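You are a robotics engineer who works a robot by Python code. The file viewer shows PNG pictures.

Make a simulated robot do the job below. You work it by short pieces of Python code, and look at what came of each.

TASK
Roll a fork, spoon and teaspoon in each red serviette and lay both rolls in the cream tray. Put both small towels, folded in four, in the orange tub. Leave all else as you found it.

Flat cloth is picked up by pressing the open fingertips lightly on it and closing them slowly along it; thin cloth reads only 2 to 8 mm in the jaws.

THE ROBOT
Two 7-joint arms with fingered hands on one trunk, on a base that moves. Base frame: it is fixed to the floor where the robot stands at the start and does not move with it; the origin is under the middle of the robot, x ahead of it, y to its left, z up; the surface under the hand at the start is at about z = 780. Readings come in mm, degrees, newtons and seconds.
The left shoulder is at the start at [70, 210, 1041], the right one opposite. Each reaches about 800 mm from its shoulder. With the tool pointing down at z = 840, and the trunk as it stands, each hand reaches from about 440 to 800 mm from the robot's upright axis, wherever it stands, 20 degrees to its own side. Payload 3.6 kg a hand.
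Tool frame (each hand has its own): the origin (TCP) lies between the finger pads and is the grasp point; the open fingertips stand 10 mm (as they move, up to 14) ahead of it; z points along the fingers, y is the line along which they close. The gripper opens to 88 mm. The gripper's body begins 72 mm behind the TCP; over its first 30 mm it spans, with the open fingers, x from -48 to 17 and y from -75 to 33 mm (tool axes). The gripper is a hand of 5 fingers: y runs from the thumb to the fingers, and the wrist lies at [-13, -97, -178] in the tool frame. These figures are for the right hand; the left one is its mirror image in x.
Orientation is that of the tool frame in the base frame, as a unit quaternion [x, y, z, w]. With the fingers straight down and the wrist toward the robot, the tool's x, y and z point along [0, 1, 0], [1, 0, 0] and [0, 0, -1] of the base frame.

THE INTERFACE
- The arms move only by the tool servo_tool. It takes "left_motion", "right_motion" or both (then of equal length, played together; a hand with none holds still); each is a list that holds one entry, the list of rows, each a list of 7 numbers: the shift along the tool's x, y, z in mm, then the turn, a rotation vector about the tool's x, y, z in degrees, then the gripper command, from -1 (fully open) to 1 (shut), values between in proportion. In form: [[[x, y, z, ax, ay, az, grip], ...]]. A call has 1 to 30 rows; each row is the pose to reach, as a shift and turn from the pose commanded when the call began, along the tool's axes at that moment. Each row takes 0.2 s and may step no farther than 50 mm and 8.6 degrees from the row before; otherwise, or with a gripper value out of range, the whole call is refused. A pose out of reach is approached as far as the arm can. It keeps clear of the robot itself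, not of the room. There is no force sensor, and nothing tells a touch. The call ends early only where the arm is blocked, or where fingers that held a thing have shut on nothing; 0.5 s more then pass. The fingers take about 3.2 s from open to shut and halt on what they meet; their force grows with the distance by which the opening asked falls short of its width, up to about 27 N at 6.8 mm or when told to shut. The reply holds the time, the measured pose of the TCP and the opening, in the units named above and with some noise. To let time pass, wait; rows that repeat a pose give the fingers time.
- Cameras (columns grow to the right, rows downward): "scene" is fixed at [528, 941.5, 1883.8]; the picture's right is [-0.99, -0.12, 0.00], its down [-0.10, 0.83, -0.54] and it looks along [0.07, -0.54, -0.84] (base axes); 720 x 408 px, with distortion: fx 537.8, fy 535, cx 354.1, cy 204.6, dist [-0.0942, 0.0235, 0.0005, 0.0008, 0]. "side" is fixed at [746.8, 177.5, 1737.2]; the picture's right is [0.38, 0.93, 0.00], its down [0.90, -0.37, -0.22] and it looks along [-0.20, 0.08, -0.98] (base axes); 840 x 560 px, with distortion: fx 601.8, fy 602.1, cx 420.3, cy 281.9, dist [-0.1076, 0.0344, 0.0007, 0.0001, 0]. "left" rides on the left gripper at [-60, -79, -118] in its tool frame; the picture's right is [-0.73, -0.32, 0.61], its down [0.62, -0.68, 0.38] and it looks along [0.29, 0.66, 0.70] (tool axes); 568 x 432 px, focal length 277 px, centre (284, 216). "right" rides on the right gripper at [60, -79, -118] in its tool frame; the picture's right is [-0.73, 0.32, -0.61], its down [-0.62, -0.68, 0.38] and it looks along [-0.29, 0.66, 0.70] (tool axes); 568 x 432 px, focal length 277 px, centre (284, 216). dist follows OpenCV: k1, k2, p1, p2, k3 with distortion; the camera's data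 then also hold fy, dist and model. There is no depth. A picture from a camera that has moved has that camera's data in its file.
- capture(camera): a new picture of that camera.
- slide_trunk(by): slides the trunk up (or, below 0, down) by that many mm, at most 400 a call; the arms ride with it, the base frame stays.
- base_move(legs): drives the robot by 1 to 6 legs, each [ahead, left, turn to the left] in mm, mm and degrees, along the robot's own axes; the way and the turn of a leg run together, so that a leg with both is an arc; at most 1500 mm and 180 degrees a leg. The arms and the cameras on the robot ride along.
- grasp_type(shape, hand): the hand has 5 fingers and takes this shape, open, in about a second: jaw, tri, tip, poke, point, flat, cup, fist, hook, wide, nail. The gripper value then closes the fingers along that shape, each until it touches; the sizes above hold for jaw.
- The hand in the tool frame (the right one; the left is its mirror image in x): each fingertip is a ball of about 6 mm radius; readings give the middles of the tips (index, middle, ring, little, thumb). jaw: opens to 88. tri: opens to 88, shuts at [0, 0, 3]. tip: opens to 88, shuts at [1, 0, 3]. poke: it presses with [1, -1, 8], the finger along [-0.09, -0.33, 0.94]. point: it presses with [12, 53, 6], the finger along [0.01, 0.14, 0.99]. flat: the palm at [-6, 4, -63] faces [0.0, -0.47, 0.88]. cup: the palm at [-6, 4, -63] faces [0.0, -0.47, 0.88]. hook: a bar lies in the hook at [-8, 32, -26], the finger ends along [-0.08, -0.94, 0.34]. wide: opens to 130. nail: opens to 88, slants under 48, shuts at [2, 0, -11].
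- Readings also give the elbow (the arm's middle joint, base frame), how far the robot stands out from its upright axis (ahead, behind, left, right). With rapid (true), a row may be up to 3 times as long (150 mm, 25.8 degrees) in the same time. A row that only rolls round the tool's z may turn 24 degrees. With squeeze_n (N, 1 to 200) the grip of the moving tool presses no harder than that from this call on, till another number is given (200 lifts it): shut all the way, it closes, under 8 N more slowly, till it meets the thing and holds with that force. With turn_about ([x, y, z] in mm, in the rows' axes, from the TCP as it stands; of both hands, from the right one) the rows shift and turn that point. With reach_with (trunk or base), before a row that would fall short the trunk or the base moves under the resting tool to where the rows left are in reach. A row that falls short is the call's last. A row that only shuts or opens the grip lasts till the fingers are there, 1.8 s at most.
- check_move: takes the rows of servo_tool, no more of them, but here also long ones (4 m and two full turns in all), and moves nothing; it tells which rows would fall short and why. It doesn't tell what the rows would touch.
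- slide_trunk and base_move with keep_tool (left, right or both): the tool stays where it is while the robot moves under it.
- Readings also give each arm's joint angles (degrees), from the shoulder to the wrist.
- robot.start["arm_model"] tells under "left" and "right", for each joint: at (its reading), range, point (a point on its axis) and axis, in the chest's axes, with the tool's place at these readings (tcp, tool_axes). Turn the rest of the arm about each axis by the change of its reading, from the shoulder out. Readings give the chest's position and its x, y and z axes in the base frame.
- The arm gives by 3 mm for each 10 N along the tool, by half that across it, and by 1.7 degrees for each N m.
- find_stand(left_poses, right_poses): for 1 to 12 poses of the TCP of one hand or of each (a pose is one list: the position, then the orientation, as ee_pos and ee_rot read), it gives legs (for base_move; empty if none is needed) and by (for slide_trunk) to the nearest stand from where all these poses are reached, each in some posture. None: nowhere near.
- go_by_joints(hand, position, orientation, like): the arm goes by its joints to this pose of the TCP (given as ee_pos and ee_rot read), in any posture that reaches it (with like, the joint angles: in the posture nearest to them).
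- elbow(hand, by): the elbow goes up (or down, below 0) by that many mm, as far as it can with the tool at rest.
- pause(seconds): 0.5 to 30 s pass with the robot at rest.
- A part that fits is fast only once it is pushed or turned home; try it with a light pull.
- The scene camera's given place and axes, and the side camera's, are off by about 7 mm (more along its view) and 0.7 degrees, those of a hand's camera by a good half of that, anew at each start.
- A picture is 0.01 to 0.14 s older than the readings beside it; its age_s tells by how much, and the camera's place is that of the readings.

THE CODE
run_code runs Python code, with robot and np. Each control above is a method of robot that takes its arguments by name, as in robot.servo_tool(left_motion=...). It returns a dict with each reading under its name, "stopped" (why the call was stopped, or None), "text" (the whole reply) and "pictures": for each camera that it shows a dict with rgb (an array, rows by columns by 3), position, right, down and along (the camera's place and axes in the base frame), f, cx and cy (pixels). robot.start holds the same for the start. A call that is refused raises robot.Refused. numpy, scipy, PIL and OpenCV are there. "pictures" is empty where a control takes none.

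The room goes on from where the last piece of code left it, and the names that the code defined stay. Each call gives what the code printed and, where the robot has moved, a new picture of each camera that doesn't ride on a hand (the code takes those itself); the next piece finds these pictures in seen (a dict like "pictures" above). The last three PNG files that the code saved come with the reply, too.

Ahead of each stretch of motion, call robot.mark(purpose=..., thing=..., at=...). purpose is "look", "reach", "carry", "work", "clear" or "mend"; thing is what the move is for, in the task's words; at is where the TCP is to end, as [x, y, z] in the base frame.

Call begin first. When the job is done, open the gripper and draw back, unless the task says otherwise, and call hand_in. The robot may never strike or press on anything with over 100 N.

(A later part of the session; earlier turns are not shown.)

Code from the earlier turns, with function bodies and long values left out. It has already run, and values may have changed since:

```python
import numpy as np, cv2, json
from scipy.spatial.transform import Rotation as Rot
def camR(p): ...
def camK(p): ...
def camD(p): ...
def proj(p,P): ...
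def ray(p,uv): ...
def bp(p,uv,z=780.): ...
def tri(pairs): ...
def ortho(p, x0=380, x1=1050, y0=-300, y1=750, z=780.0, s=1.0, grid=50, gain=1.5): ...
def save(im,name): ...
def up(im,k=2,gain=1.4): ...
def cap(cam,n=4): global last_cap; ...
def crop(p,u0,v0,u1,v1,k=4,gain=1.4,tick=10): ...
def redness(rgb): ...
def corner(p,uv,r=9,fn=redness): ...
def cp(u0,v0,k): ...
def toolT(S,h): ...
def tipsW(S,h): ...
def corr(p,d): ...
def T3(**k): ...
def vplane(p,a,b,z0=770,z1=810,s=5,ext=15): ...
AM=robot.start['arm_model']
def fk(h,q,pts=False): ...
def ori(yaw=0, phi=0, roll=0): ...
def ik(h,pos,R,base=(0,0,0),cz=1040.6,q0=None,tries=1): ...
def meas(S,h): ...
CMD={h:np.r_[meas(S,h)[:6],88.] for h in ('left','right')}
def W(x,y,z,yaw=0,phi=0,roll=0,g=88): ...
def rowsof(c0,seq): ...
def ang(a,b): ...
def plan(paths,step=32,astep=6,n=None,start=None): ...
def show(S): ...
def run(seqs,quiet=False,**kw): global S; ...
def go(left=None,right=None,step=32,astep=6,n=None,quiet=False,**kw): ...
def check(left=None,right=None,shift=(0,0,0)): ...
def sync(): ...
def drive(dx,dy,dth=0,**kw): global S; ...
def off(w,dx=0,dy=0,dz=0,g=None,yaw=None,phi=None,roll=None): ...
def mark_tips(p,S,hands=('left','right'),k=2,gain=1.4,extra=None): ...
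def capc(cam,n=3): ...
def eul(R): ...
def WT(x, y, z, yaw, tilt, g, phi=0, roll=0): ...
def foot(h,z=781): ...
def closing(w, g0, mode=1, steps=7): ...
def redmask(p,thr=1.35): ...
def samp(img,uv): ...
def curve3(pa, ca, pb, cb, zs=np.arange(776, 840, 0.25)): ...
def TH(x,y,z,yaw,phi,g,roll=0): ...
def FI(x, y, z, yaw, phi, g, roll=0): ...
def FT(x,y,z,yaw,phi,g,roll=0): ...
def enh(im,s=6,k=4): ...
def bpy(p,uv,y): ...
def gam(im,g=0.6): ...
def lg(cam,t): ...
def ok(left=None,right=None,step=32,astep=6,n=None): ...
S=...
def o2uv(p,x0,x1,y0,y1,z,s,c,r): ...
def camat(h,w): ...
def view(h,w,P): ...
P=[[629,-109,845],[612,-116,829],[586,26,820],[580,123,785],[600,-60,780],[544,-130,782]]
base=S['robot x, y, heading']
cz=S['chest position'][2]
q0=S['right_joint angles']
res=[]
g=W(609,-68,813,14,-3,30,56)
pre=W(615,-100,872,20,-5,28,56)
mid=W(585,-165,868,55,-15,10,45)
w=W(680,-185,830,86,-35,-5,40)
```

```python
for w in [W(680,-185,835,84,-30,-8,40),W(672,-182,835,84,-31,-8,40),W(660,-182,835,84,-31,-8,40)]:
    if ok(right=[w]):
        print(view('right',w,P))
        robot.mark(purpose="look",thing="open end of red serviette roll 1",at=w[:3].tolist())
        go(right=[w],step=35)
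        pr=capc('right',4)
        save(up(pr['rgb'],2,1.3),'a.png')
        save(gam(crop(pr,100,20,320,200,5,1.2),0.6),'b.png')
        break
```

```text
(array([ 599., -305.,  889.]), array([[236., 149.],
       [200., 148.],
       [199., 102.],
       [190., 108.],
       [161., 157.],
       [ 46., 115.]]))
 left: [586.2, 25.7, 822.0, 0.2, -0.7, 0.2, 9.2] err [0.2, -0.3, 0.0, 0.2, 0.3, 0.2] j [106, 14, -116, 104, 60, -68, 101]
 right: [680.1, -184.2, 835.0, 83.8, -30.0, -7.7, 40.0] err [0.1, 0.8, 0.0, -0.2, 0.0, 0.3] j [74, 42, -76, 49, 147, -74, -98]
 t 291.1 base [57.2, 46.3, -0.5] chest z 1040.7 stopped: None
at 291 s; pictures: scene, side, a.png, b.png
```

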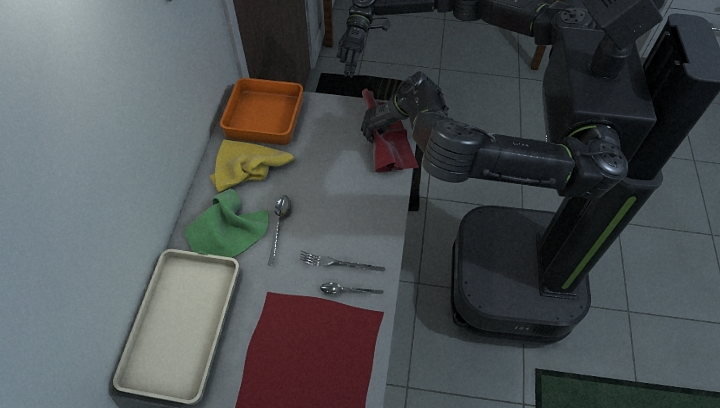

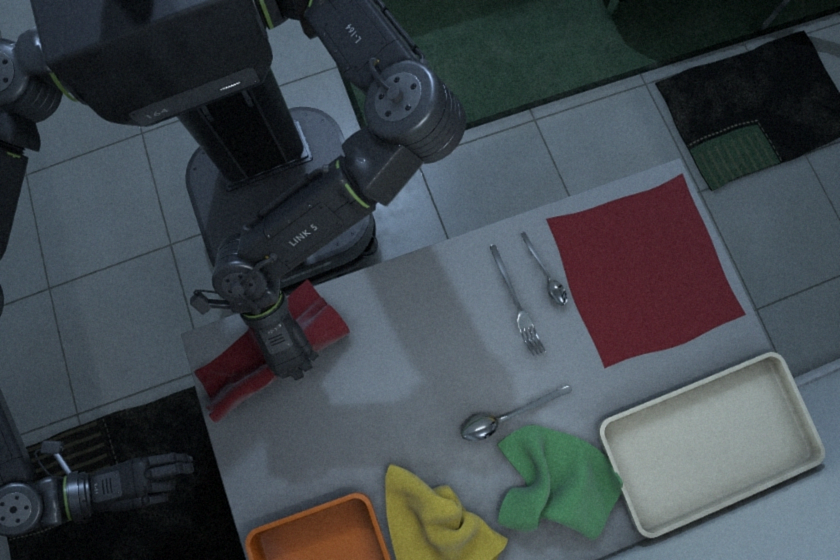

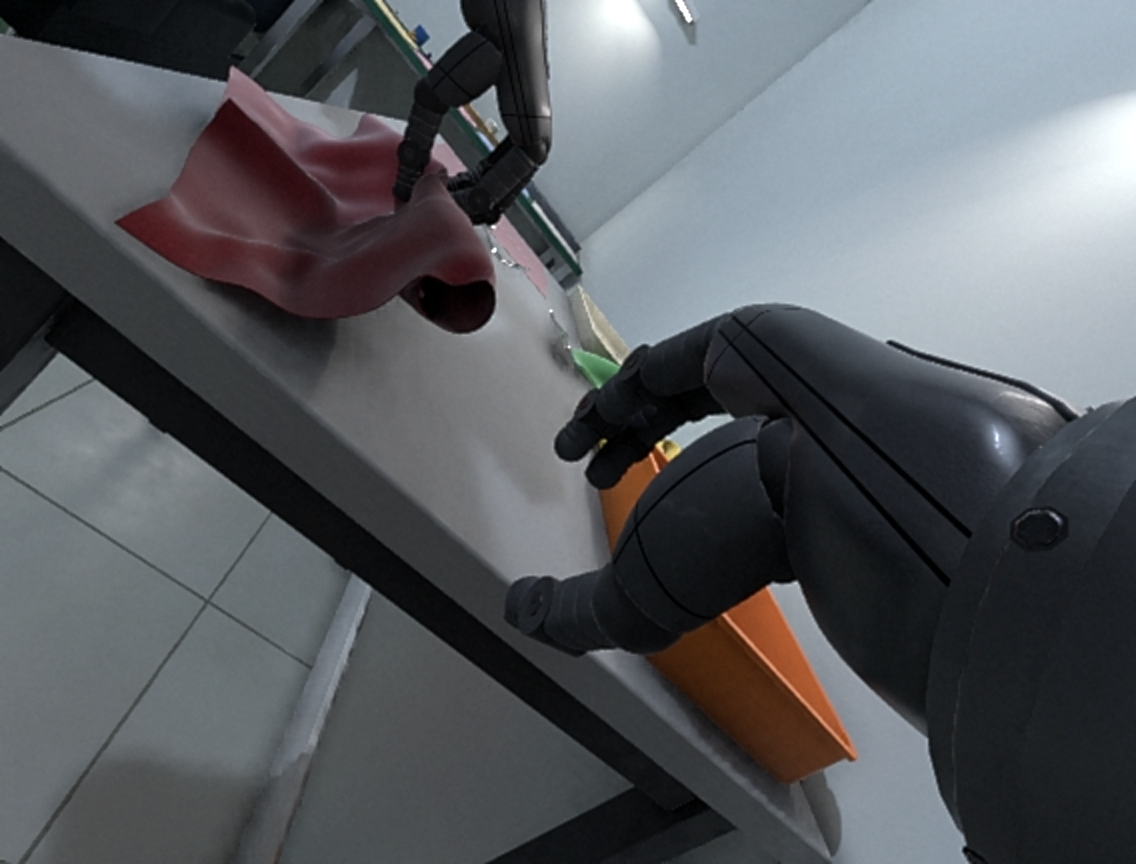

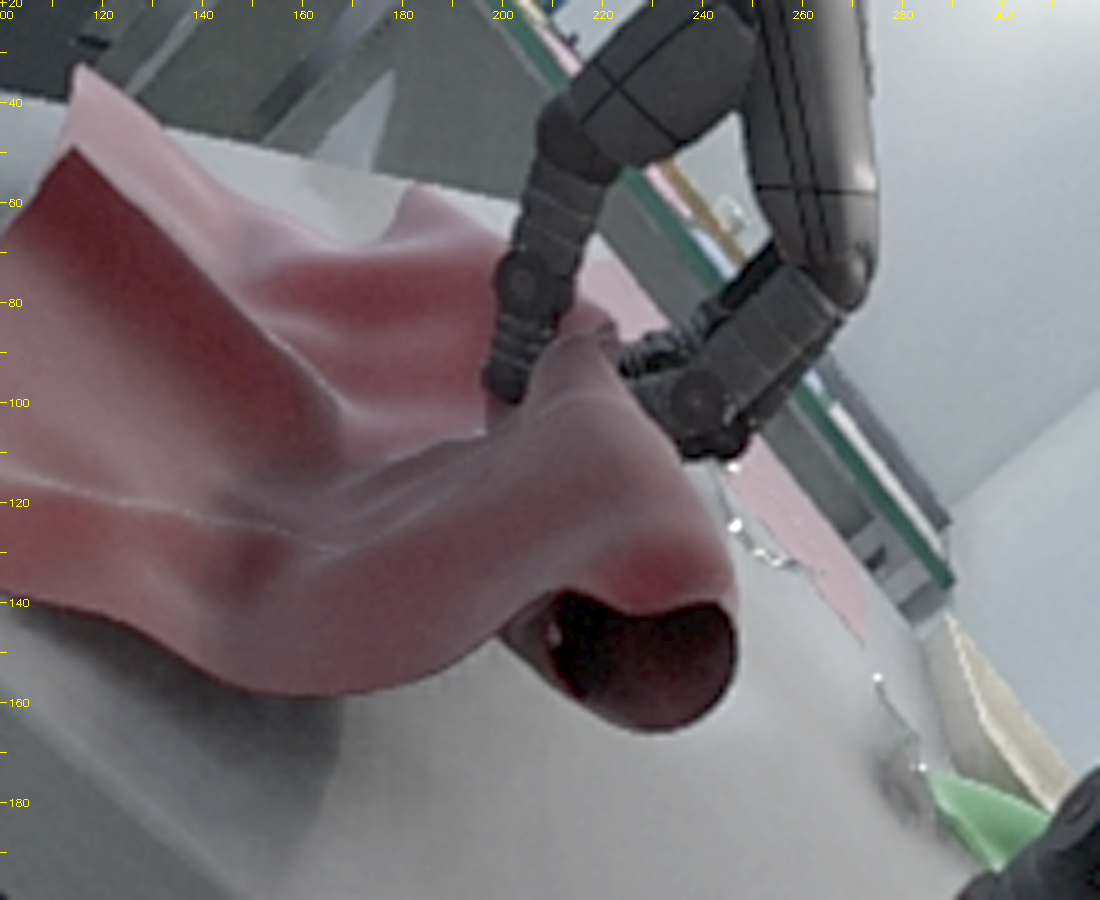

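```python
for uv in [(212,138),(228,142),(243,140),(247,150),(241,162),(230,166),(218,161),(210,150),(200,147),(180,156),(160,158)]:
    print(uv,np.round(bpy(pr,uv,-112),1))
g=W(611,-68,813,14,-3,34,54)
pre=W(619,-104,868,20,-5,30,54)
mid=W(655,-160,872,58,-20,8,48)
if ok(right=[mid,pre,g]):
    robot.mark(purpose="reach",thing="handle end of red serviette roll 1",at=g[:3].tolist())
    go(right=[mid,pre],step=35,astep=7)
    pr=capc('right',3); pl=capc('left',3); ps=capc('side',3)
    R=ori(*g[3:6]); ex=[g[:3]+R@np.array(t) for t in ([7,33,2.5],[-7,33,2.5],[0,-33,1])]; print(np.round(ex))
    save(mark_tips(pr,S,extra=ex),'a.png'); save(mark_tips(pl,S,extra=ex),'b.png')
```

```text
(212, 138) [ 612.  -112.   833.7]
(228, 142) [ 621.  -112.   840.2]
(243, 140) [ 626.6 -112.   849.3]
(247, 150) [ 633.6 -112.   846.7]
(241, 162) [ 637.5 -112.   837.4]
(230, 166) [ 634.6 -112.   829.3]
(218, 161) [ 626.4 -112.   825.2]
(210, 150) [ 617.1 -112.   826.6]
(200, 147) [ 611.2 -112.   822.8]
(180, 156) [ 606.8 -112.   807.4]
(160, 158) [ 599.  -112.   795.7]
 left: [586.1, 25.7, 821.8, 0.2, -0.7, 0.2, 9.2] err [0.1, -0.3, -0.2, 0.2, 0.3, 0.2] j [106, 14, -116, 104, 60, -68, 101]
 right: [619.0, -102.8, 868.4, 19.8, -5.0, 30.0, 51.5] err [0.0, 1.2, 0.4, -0.2, -0.0, -0.0] j [105, 55, -116, 102, 104, -26, 30]
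 t 293.9 base [57.2, 46.3, -0.5] chest z 1040.8 stopped: None
[[642. -54. 816.]
 [644. -65. 808.]
 [579. -74. 811.]]
at 294 s; pictures: scene, side, a.png, b.png
```

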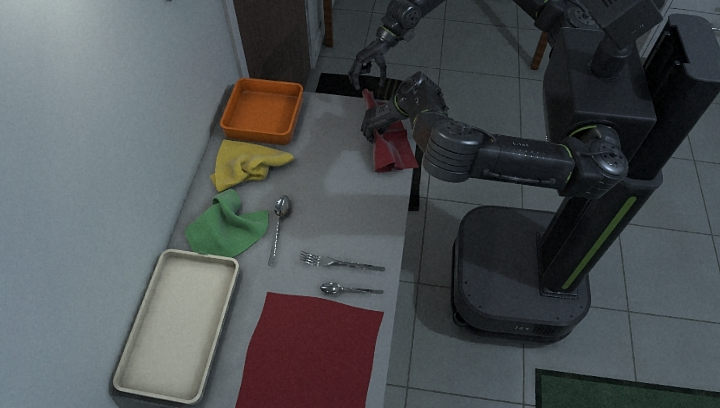

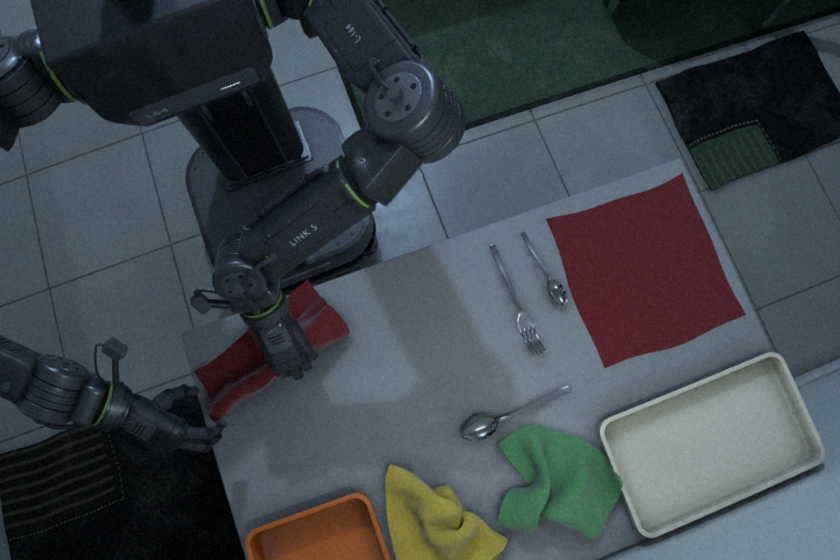

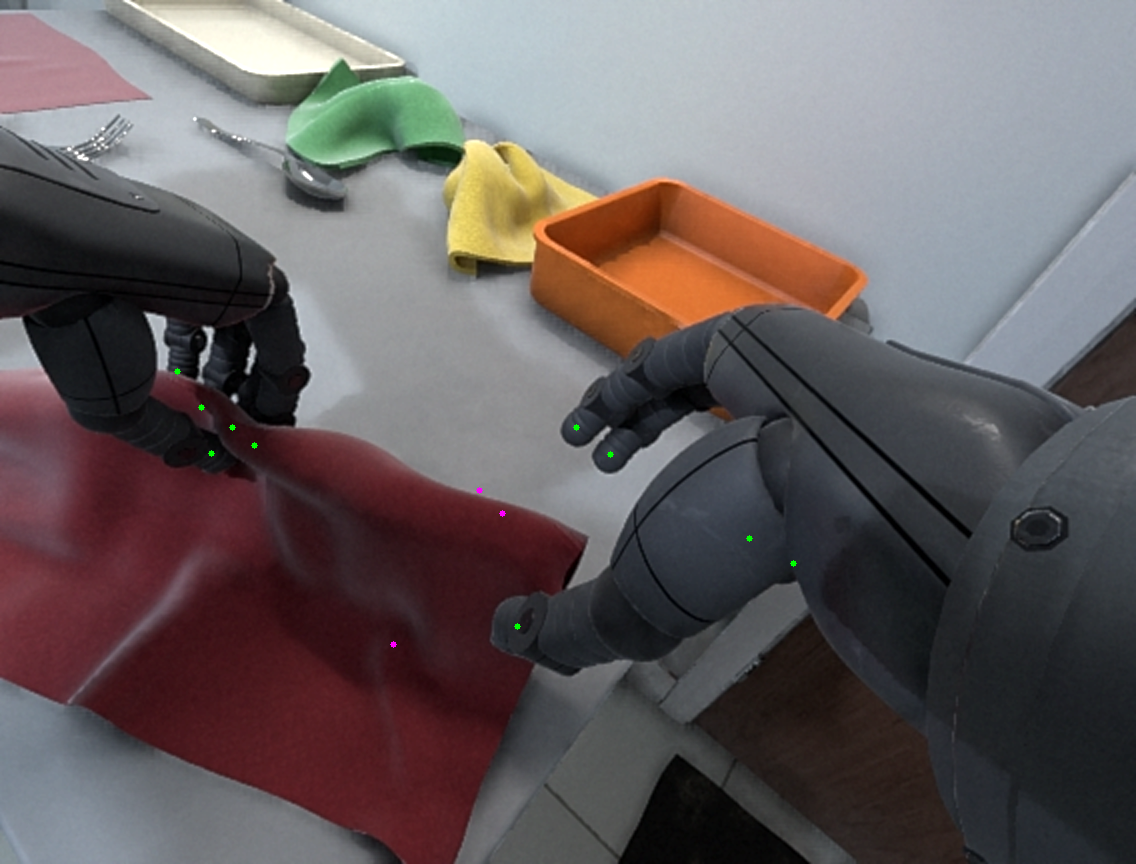

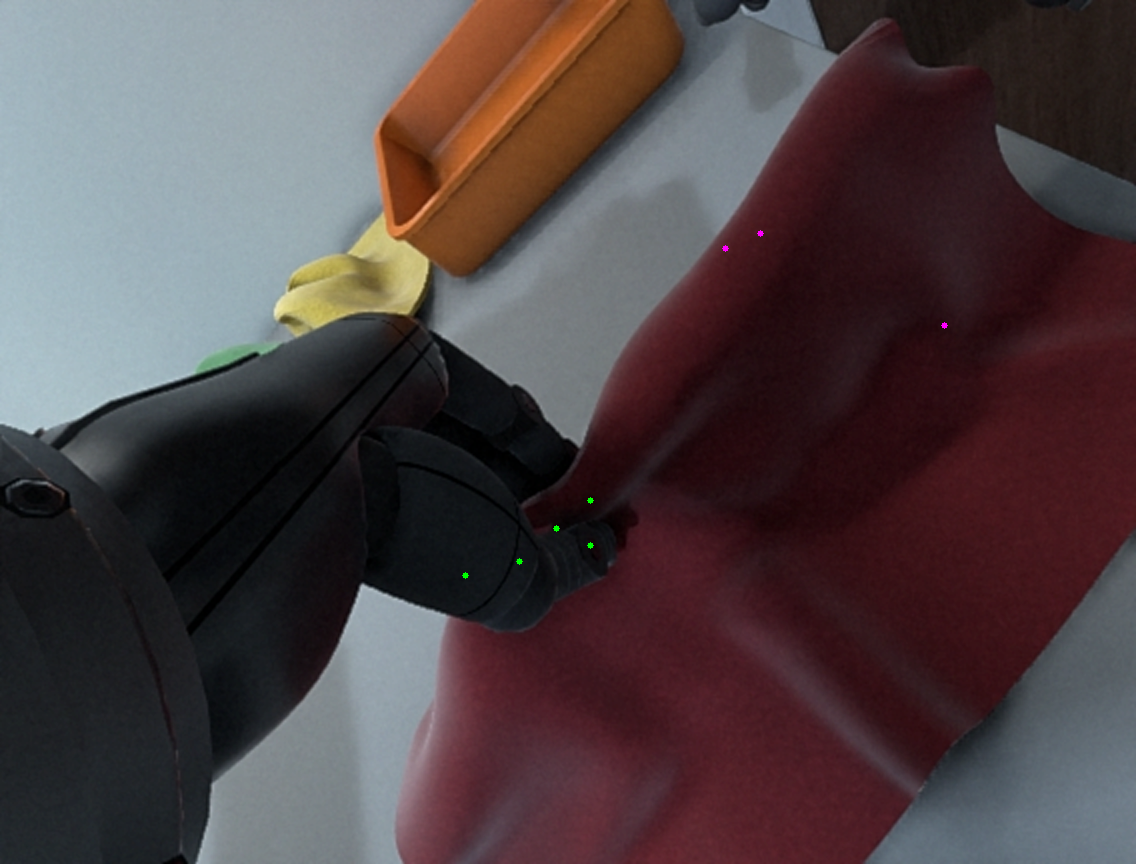

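```python
g=W(613,-67,821,14,-3,33,48)
robot.mark(purpose="reach",thing="handle end of red serviette roll 1",at=g[:3].tolist())
go(right=[g],step=16,astep=4,quiet=True)
seq=[off(g,g=v) for v in (40,32,24,16,8,0,0,0,0,0)]
run({'right':np.array(seq)},squeeze_n=9)
pr=capc('right',3); pl=capc('left',3); ps=capc('side',3)
save(mark_tips(pr,S),'a.png'); save(mark_tips(pl,S),'b.png')
print(S['right_fingertips'])
```

```text
left: [586.0, 26.0, 821.8, 0.2, -0.7, 0.2, 9.2] err [0.0, 0.0, -0.2, 0.2, 0.3, 0.2] j [106, 14, -116, 104, 60, -68, 101]
 right: [613.5, -65.8, 821.7, 14.0, -2.8, 32.8, 9.7] err [0.5, 1.2, 0.7, 0.0, 0.2, -0.2] j [103, 49, -121, 104, 82, -18, 59]
 t 299.4 base [57.2, 46.3, -0.5] chest z 1039.1 stopped: None
[[7.3, 8.7, 1.9], [-7.0, 8.0, 1.5], [-21.6, -4.6, -53.9], [-30.9, -5.0, -59.2], [1.8, -4.7, 0.6]]
at 301 s; pictures: scene, side, a.png, b.png
```

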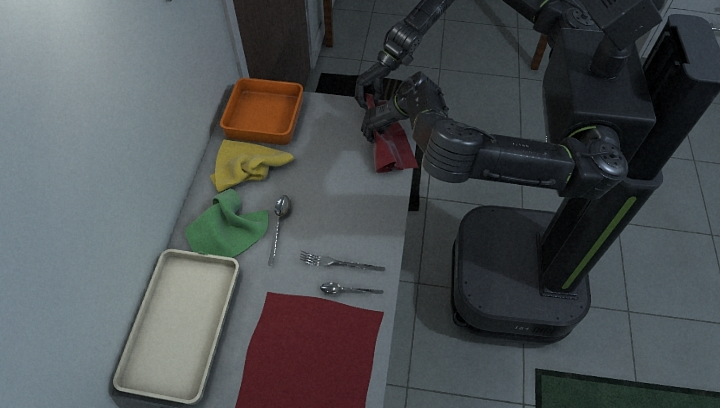

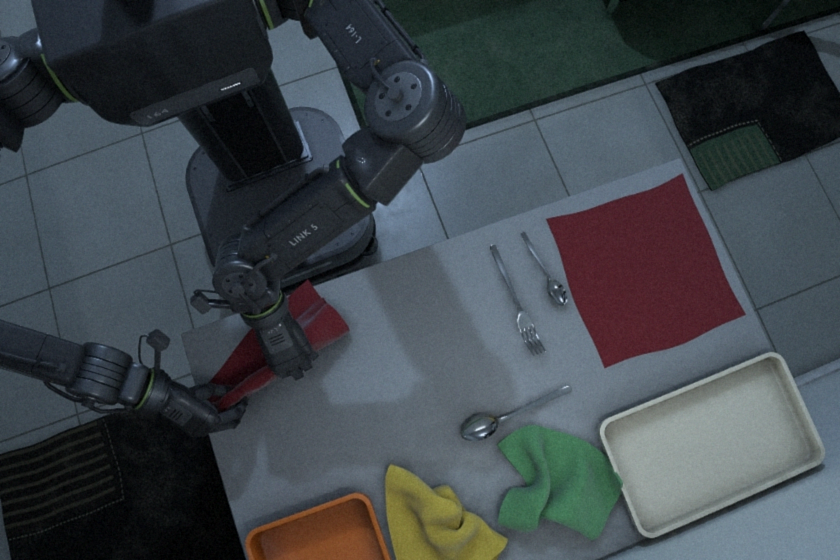

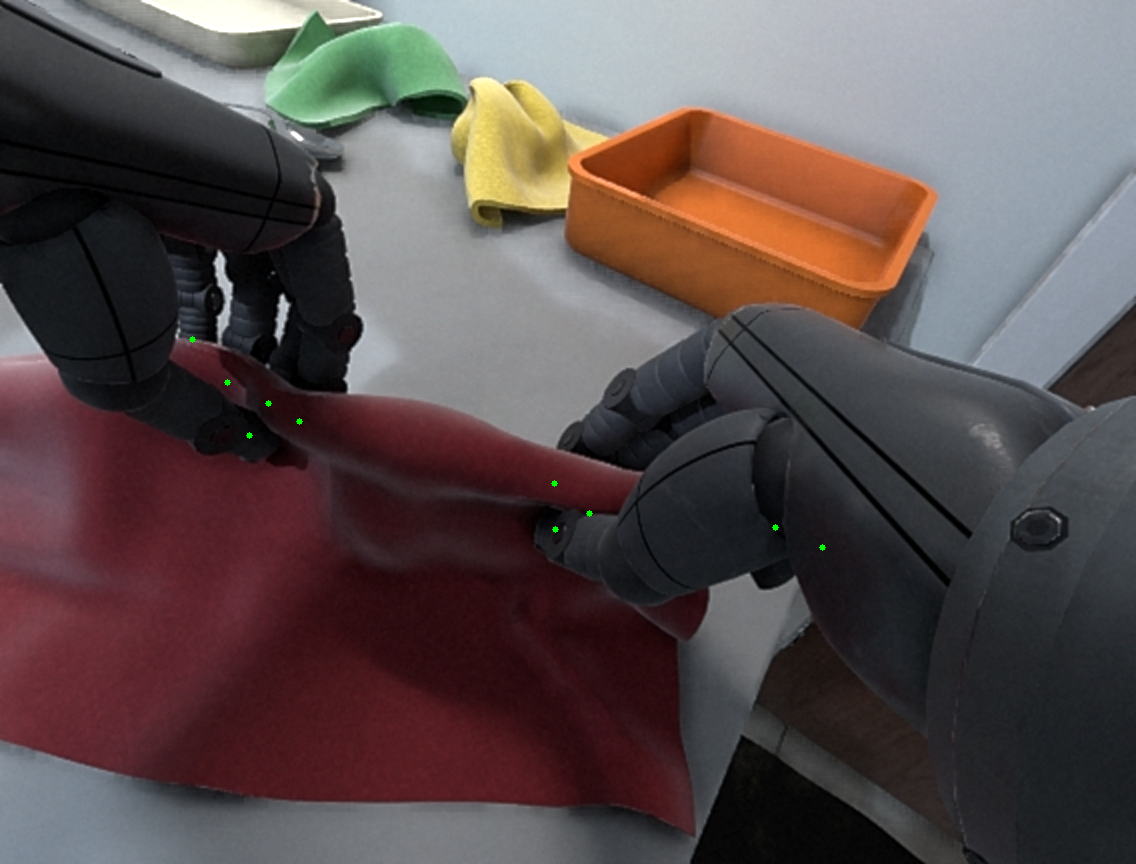

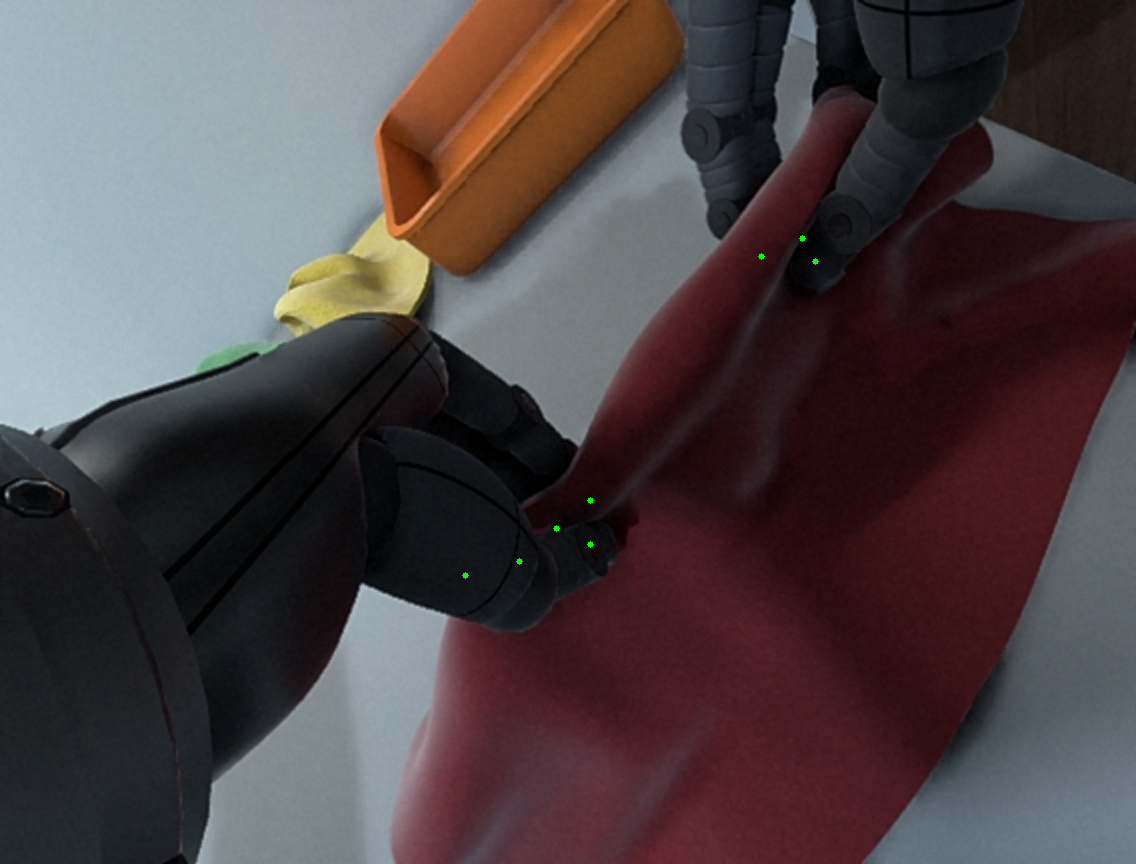

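```python
G0={h:CMD[h].copy() for h in CMD}
def pair(x,y,z,rz=0,rx=0,ry=0,G=None,g=None):
    # both hands moved as one body; x,y,z = place of the left TCP; turned about z, then x, then y
    G=G or G0
    R=Rot.from_euler('y',ry,degrees=True).as_matrix()@Rot.from_euler('x',rx,degrees=True).as_matrix()@Rot.from_euler('z',rz,degrees=True).as_matrix()
    out={}
    for h in G:
        p=np.array([x,y,z])+R@(G[h][:3]-G['left'][:3])
        out[h]=W(*p,*eul(R@ori(*G[h][3:6])),G[h][6] if g is None else g)
    return out
def gop(ps_,**kw): return go(left=[p['left'] for p in ps_],right=[p['right'] for p in ps_],**kw)
def okp(ps_,**kw): return ok(left=[p['left'] for p in ps_],right=[p['right'] for p in ps_],**kw)
path=[pair(596,28,842,-3,6),pair(615,32,868,-9,10)]
print(path[-1])
if okp(path):
    robot.mark(purpose="carry",thing="red serviette roll 1",at=[615,32,868])
    gop(path,step=9,astep=3)
    pr=capc('right',3); pl=capc('left',3); ps=capc('side',3); pc=capc('scene',3)
    save(np.hstack([up(pr['rgb'],1,1.4),up(pl['rgb'],1,1.4)]),'a.png')
    save(crop(pc,320,40,440,190,7,1.5),'b.png')
    save(crop(ps,170,260,390,450,5,1.6),'c.png')
```

```text
{'left': array([615.        ,  32.        , 868.        ,  -9.13651514,   0.58002419,   9.87564157,   0.        ]), 'right': array([627.11917995, -62.44544601, 850.33129305,   5.7319277 ,  -4.18491127,  42.95659971,   0.        ])}
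 left: [615.6, 31.9, 868.0, -9.3, 0.8, 9.9, 9.2] err [0.6, -0.1, 0.0, -0.1, 0.2, -0.0] j [111, 12, -113, 95, 70, -68, 78]
 right: [627.4, -61.3, 850.8, 5.5, -3.8, 42.6, 3.2] err [0.3, 1.1, 0.5, -0.2, 0.4, -0.3] j [98, 53, -113, 106, 68, -18, 81]
 t 303.8 base [57.2, 46.3, -0.5] chest z 1039.1 stopped: None
at 305 s; pictures: scene, side, a.png, b.png, c.png
```

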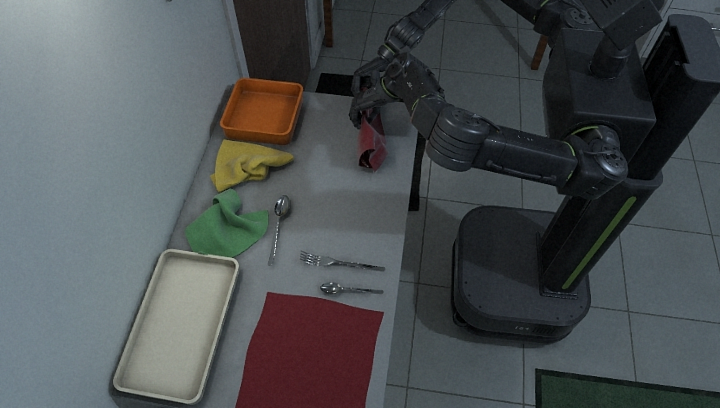

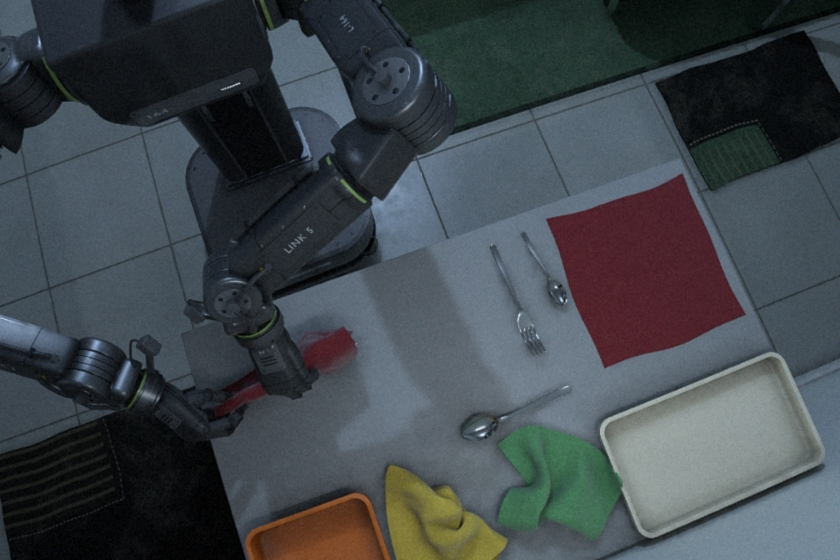

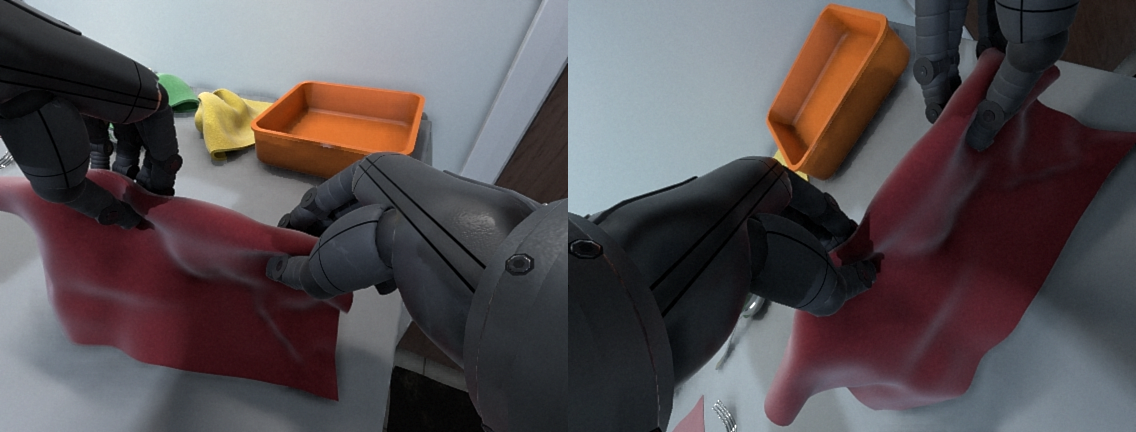

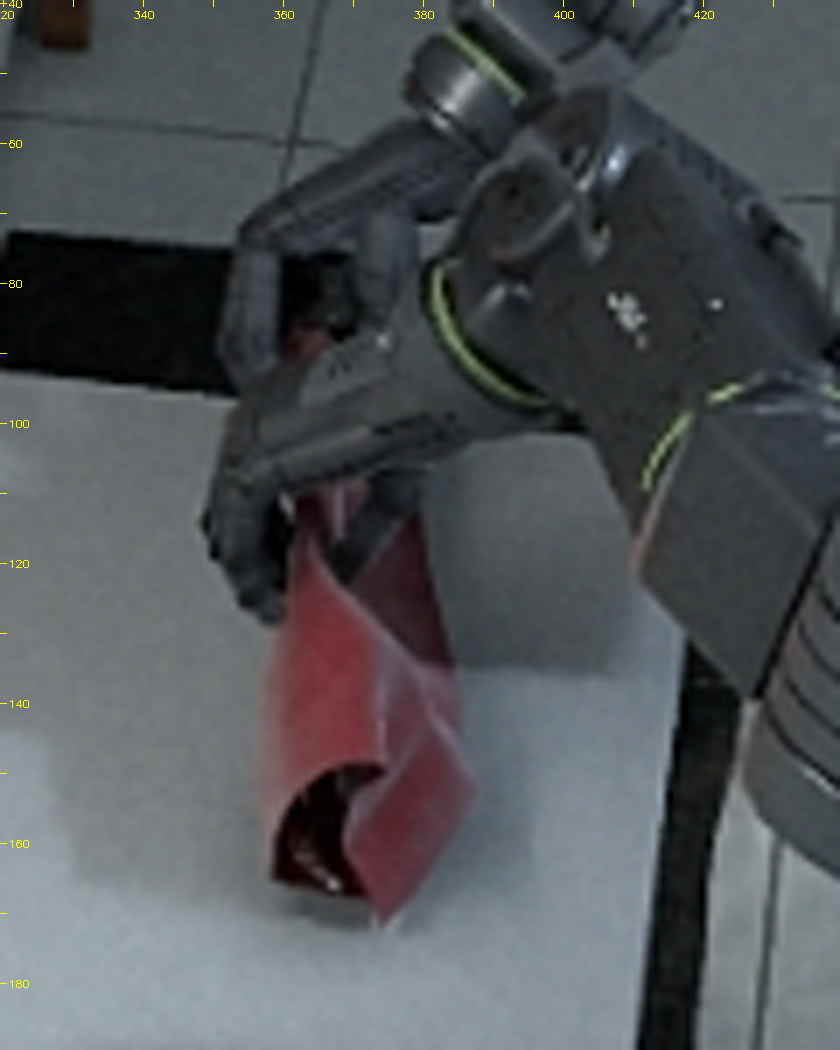

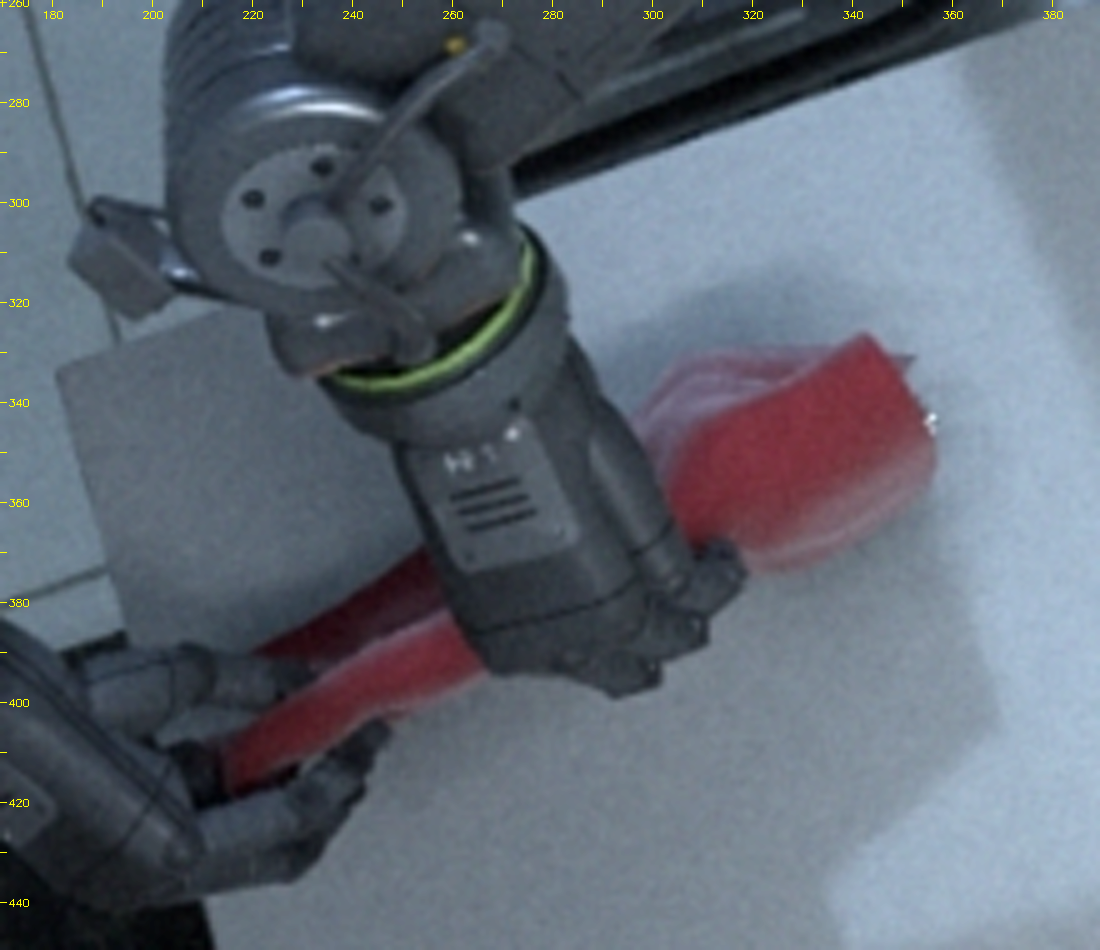

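```python
print('glint',tri([(ps,(355.5,343.5)),(pc,(367,165.7))]))
print('tail corner head',tri([(ps,(352.5,330.5)),(pc,(373.5,171.5))]))
print('top corner head',tri([(ps,(342.5,326.5)),(pc,(374,149))]))
print('tail corner handle',tri([(pr,(337,400))]+[(pl,(567,131))]))
for uv in [(76,344),(130,350),(190,365),(260,380),(337,400)]: print(uv,np.round(bp(pr,uv,781)[0]))
save(gam(crop(pc,345,135,395,180,20,1.2,5),0.55),'a.png')
save(gam(crop(ps,320,315,375,375,16,1.2,5),0.7),'b.png')
save(np.hstack([gam(crop(pl,170,300,420,432,4,1.2),0.7)]),'c.png')
print(S['right_fingertips'],S['left_fingertips'])
```

```text
glint (array([604.14614496, 126.84974784, 809.75866262]), [np.float64(2.2918512022750748), np.float64(2.291851202275033)])
tail corner head (array([583.90619971, 129.96481376, 793.98189895]), [np.float64(1.0010998488617913), np.float64(1.0010998488616156)])
top corner head (array([586.16422233, 122.42873897, 874.20328881]), [np.float64(0.1543626176524427), np.float64(0.15436261765214368)])
tail corner handle (array([ 591.16352382, -109.48398292,  782.75747254]), [np.float64(1.2171562194070644), np.float64(1.2171562194069834)])
(76, 344) [555.  69. 781.]
(130, 350) [566.  30. 781.]
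(190, 365) [573. -15. 781.]
(260, 380) [583. -62. 781.]
(337, 400) [ 590. -110.  781.]
[[7.6, 8.7, 3.1], [-7.1, 7.0, 3.1], [-21.1, -4.6, -53.3], [-30.9, -5.0, -59.2], [0.0, -6.3, 1.6]] [[-5.2, 8.9, 2.0], [8.8, 8.7, 2.4], [23.3, 6.0, 0.2], [35.8, 6.8, -10.0], [-0.8, -4.6, -0.4]]
at 305 s; pictures: a.png, b.png, c.png
```

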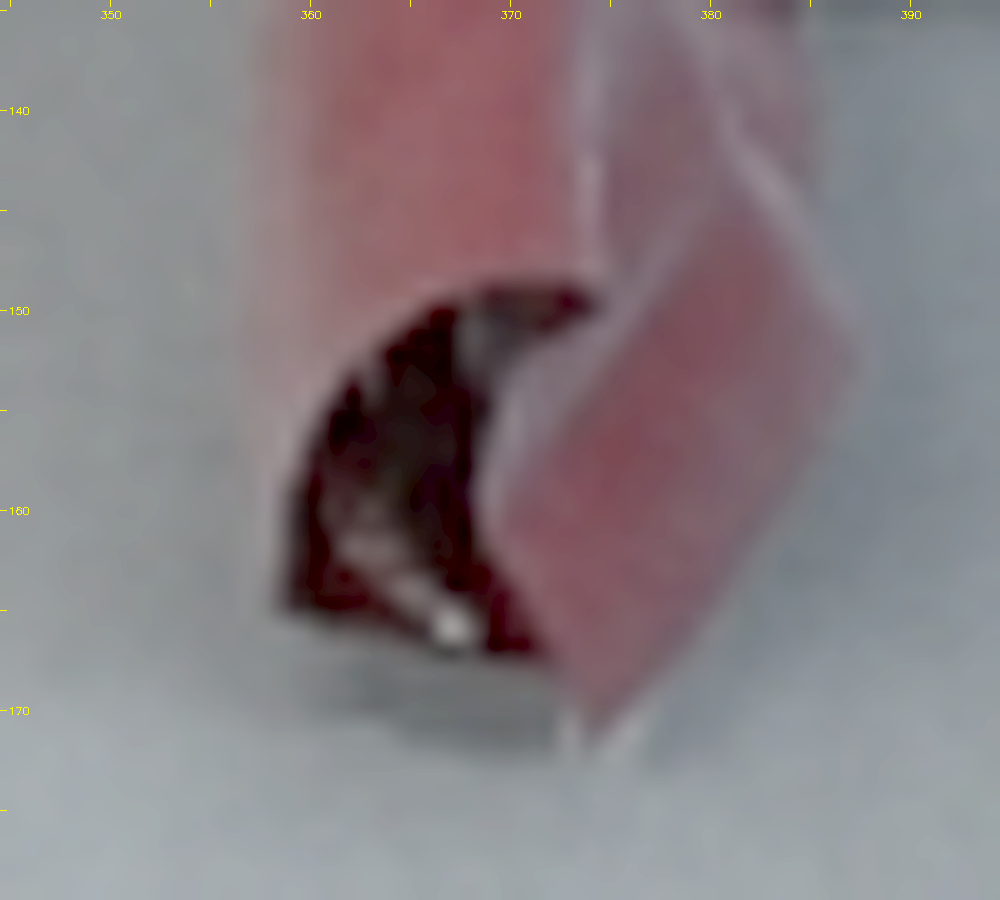

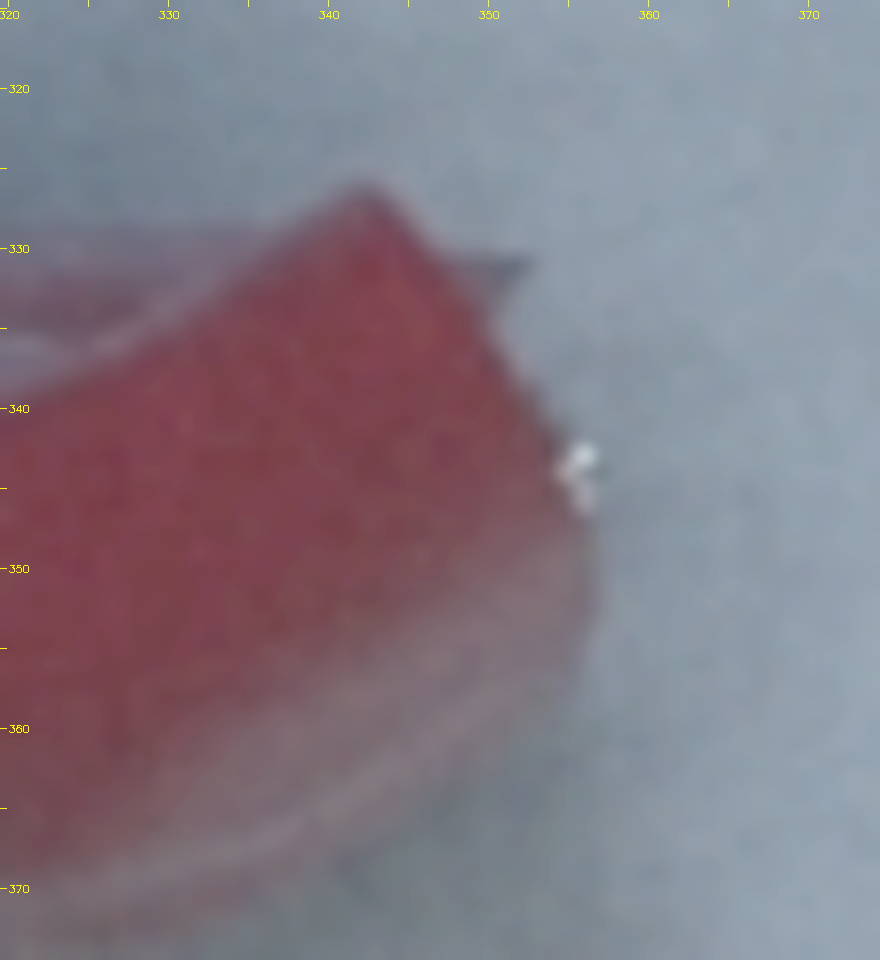

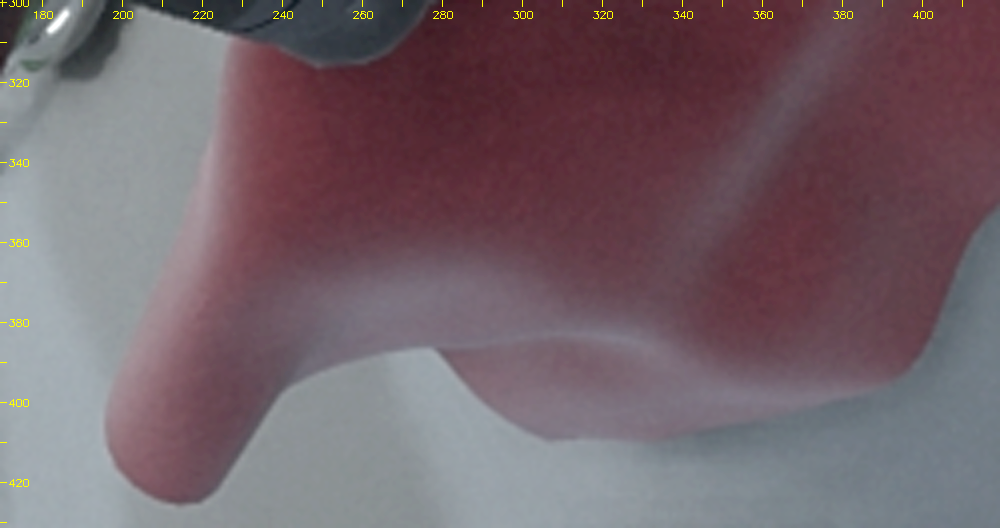

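```python
save(gam(enh(up(pr['rgb'][130:432,0:420],3),8,1.5),0.7),'a.png')
save(gam(enh(up(pl['rgb'][0:432,170:568],2.5),8,1.5),0.7),'b.png')
print('far corner',tri([(ps,(355.5,356)),(pc,(358.5,165))]))
for z in (800,810,820,830,840): print(z,np.round(bp(ps,(356,343),z)[0],1),np.round(bp(pc,(367,165.7),z)[0],1))
```

```text
far corner (array([623.73939291, 120.26115343, 802.2331754 ]), [np.float64(0.3492268379557868), np.float64(0.34922683795581205)])
800 [604.4 128.  800. ] [602.7 118.5 800. ]
810 [606.  128.5 810. ] [602.  126.1 810. ]
820 [607.5 129.1 820. ] [601.3 133.7 820. ]
830 [609.  129.6 830. ] [600.7 141.3 830. ]
840 [610.5 130.1 840. ] [600.  148.9 840. ]
at 305 s; pictures: a.png, b.png
```

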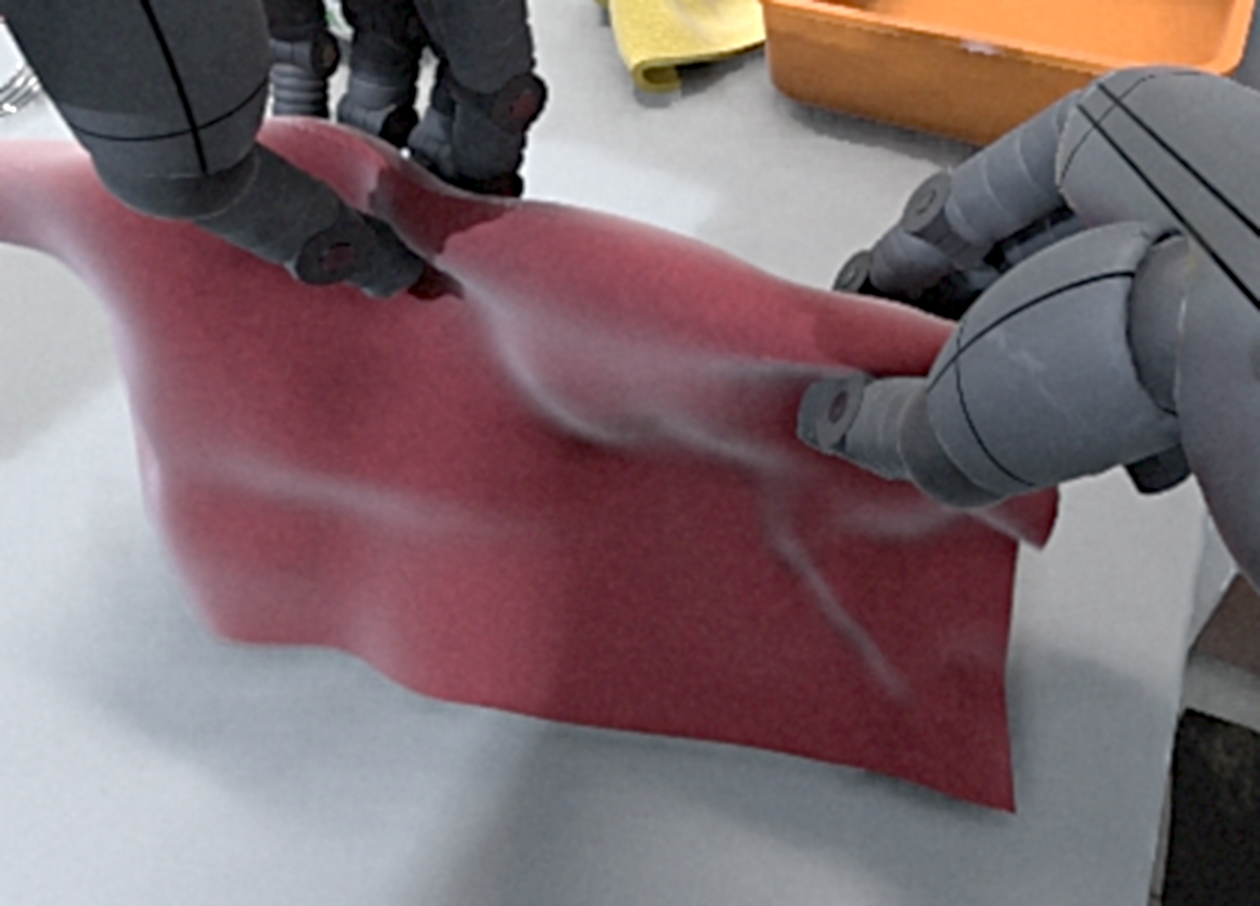

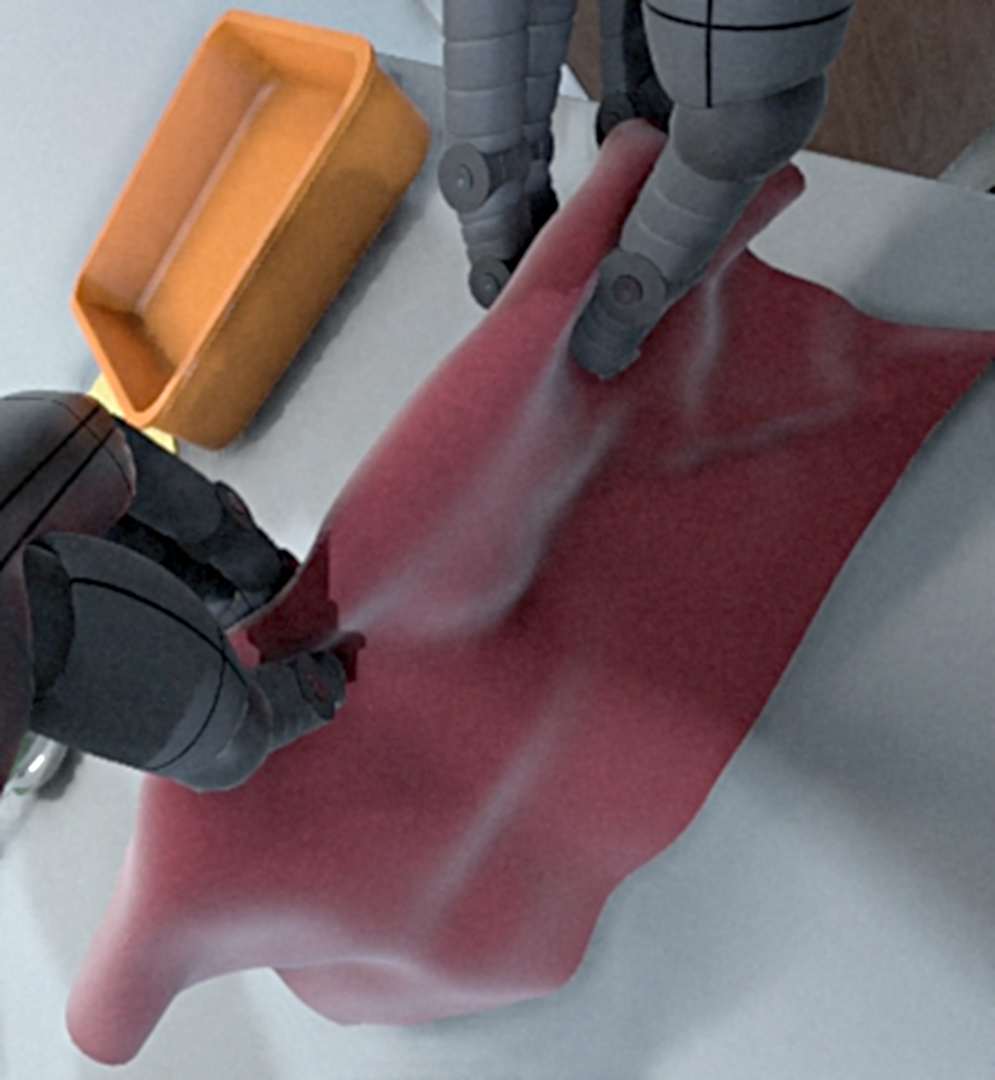

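```python
path=[pair(640,34,880,-12,12),pair(690,36,888,-14,12)]
down=[pair(655,36,864,-14,10),pair(625,36,840,-14,7),pair(606,36,816,-14,3),pair(602,36,806,-14,2)]
if okp(path+down):
    robot.mark(purpose="work",thing="red serviette roll 1 (turn it over its tail)",at=[690,36,888])
    gop(path,step=12,astep=3)
    pr=capc('right',3); pl=capc('left',3); ps=capc('side',3); pc=capc('scene',3)
    save(np.hstack([up(pr['rgb'],1,1.4),up(pl['rgb'],1,1.4)]),'a.png')
    save(gam(crop(pc,290,40,410,190,7,1.2),0.7),'b.png')
    save(gam(crop(ps,190,300,410,490,5,1.2),0.7),'c.png')
```

```text
left: [690.3, 36.0, 887.0, -14.3, 2.2, 11.6, 9.2] err [0.3, 0.0, -1.0, 0.0, 0.3, -0.0] j [107, 9, -111, 74, 76, -64, 55]
 right: [694.5, -57.3, 866.9, -0.2, -2.8, 45.0, 1.7] err [0.8, 1.1, -0.0, -0.2, 0.2, 0.0] j [99, 44, -114, 91, 83, -16, 73]
 t 307.0 base [57.2, 46.3, -0.5] chest z 1041.4 stopped: None
at 309 s; pictures: scene, side, a.png, b.png, c.png
```

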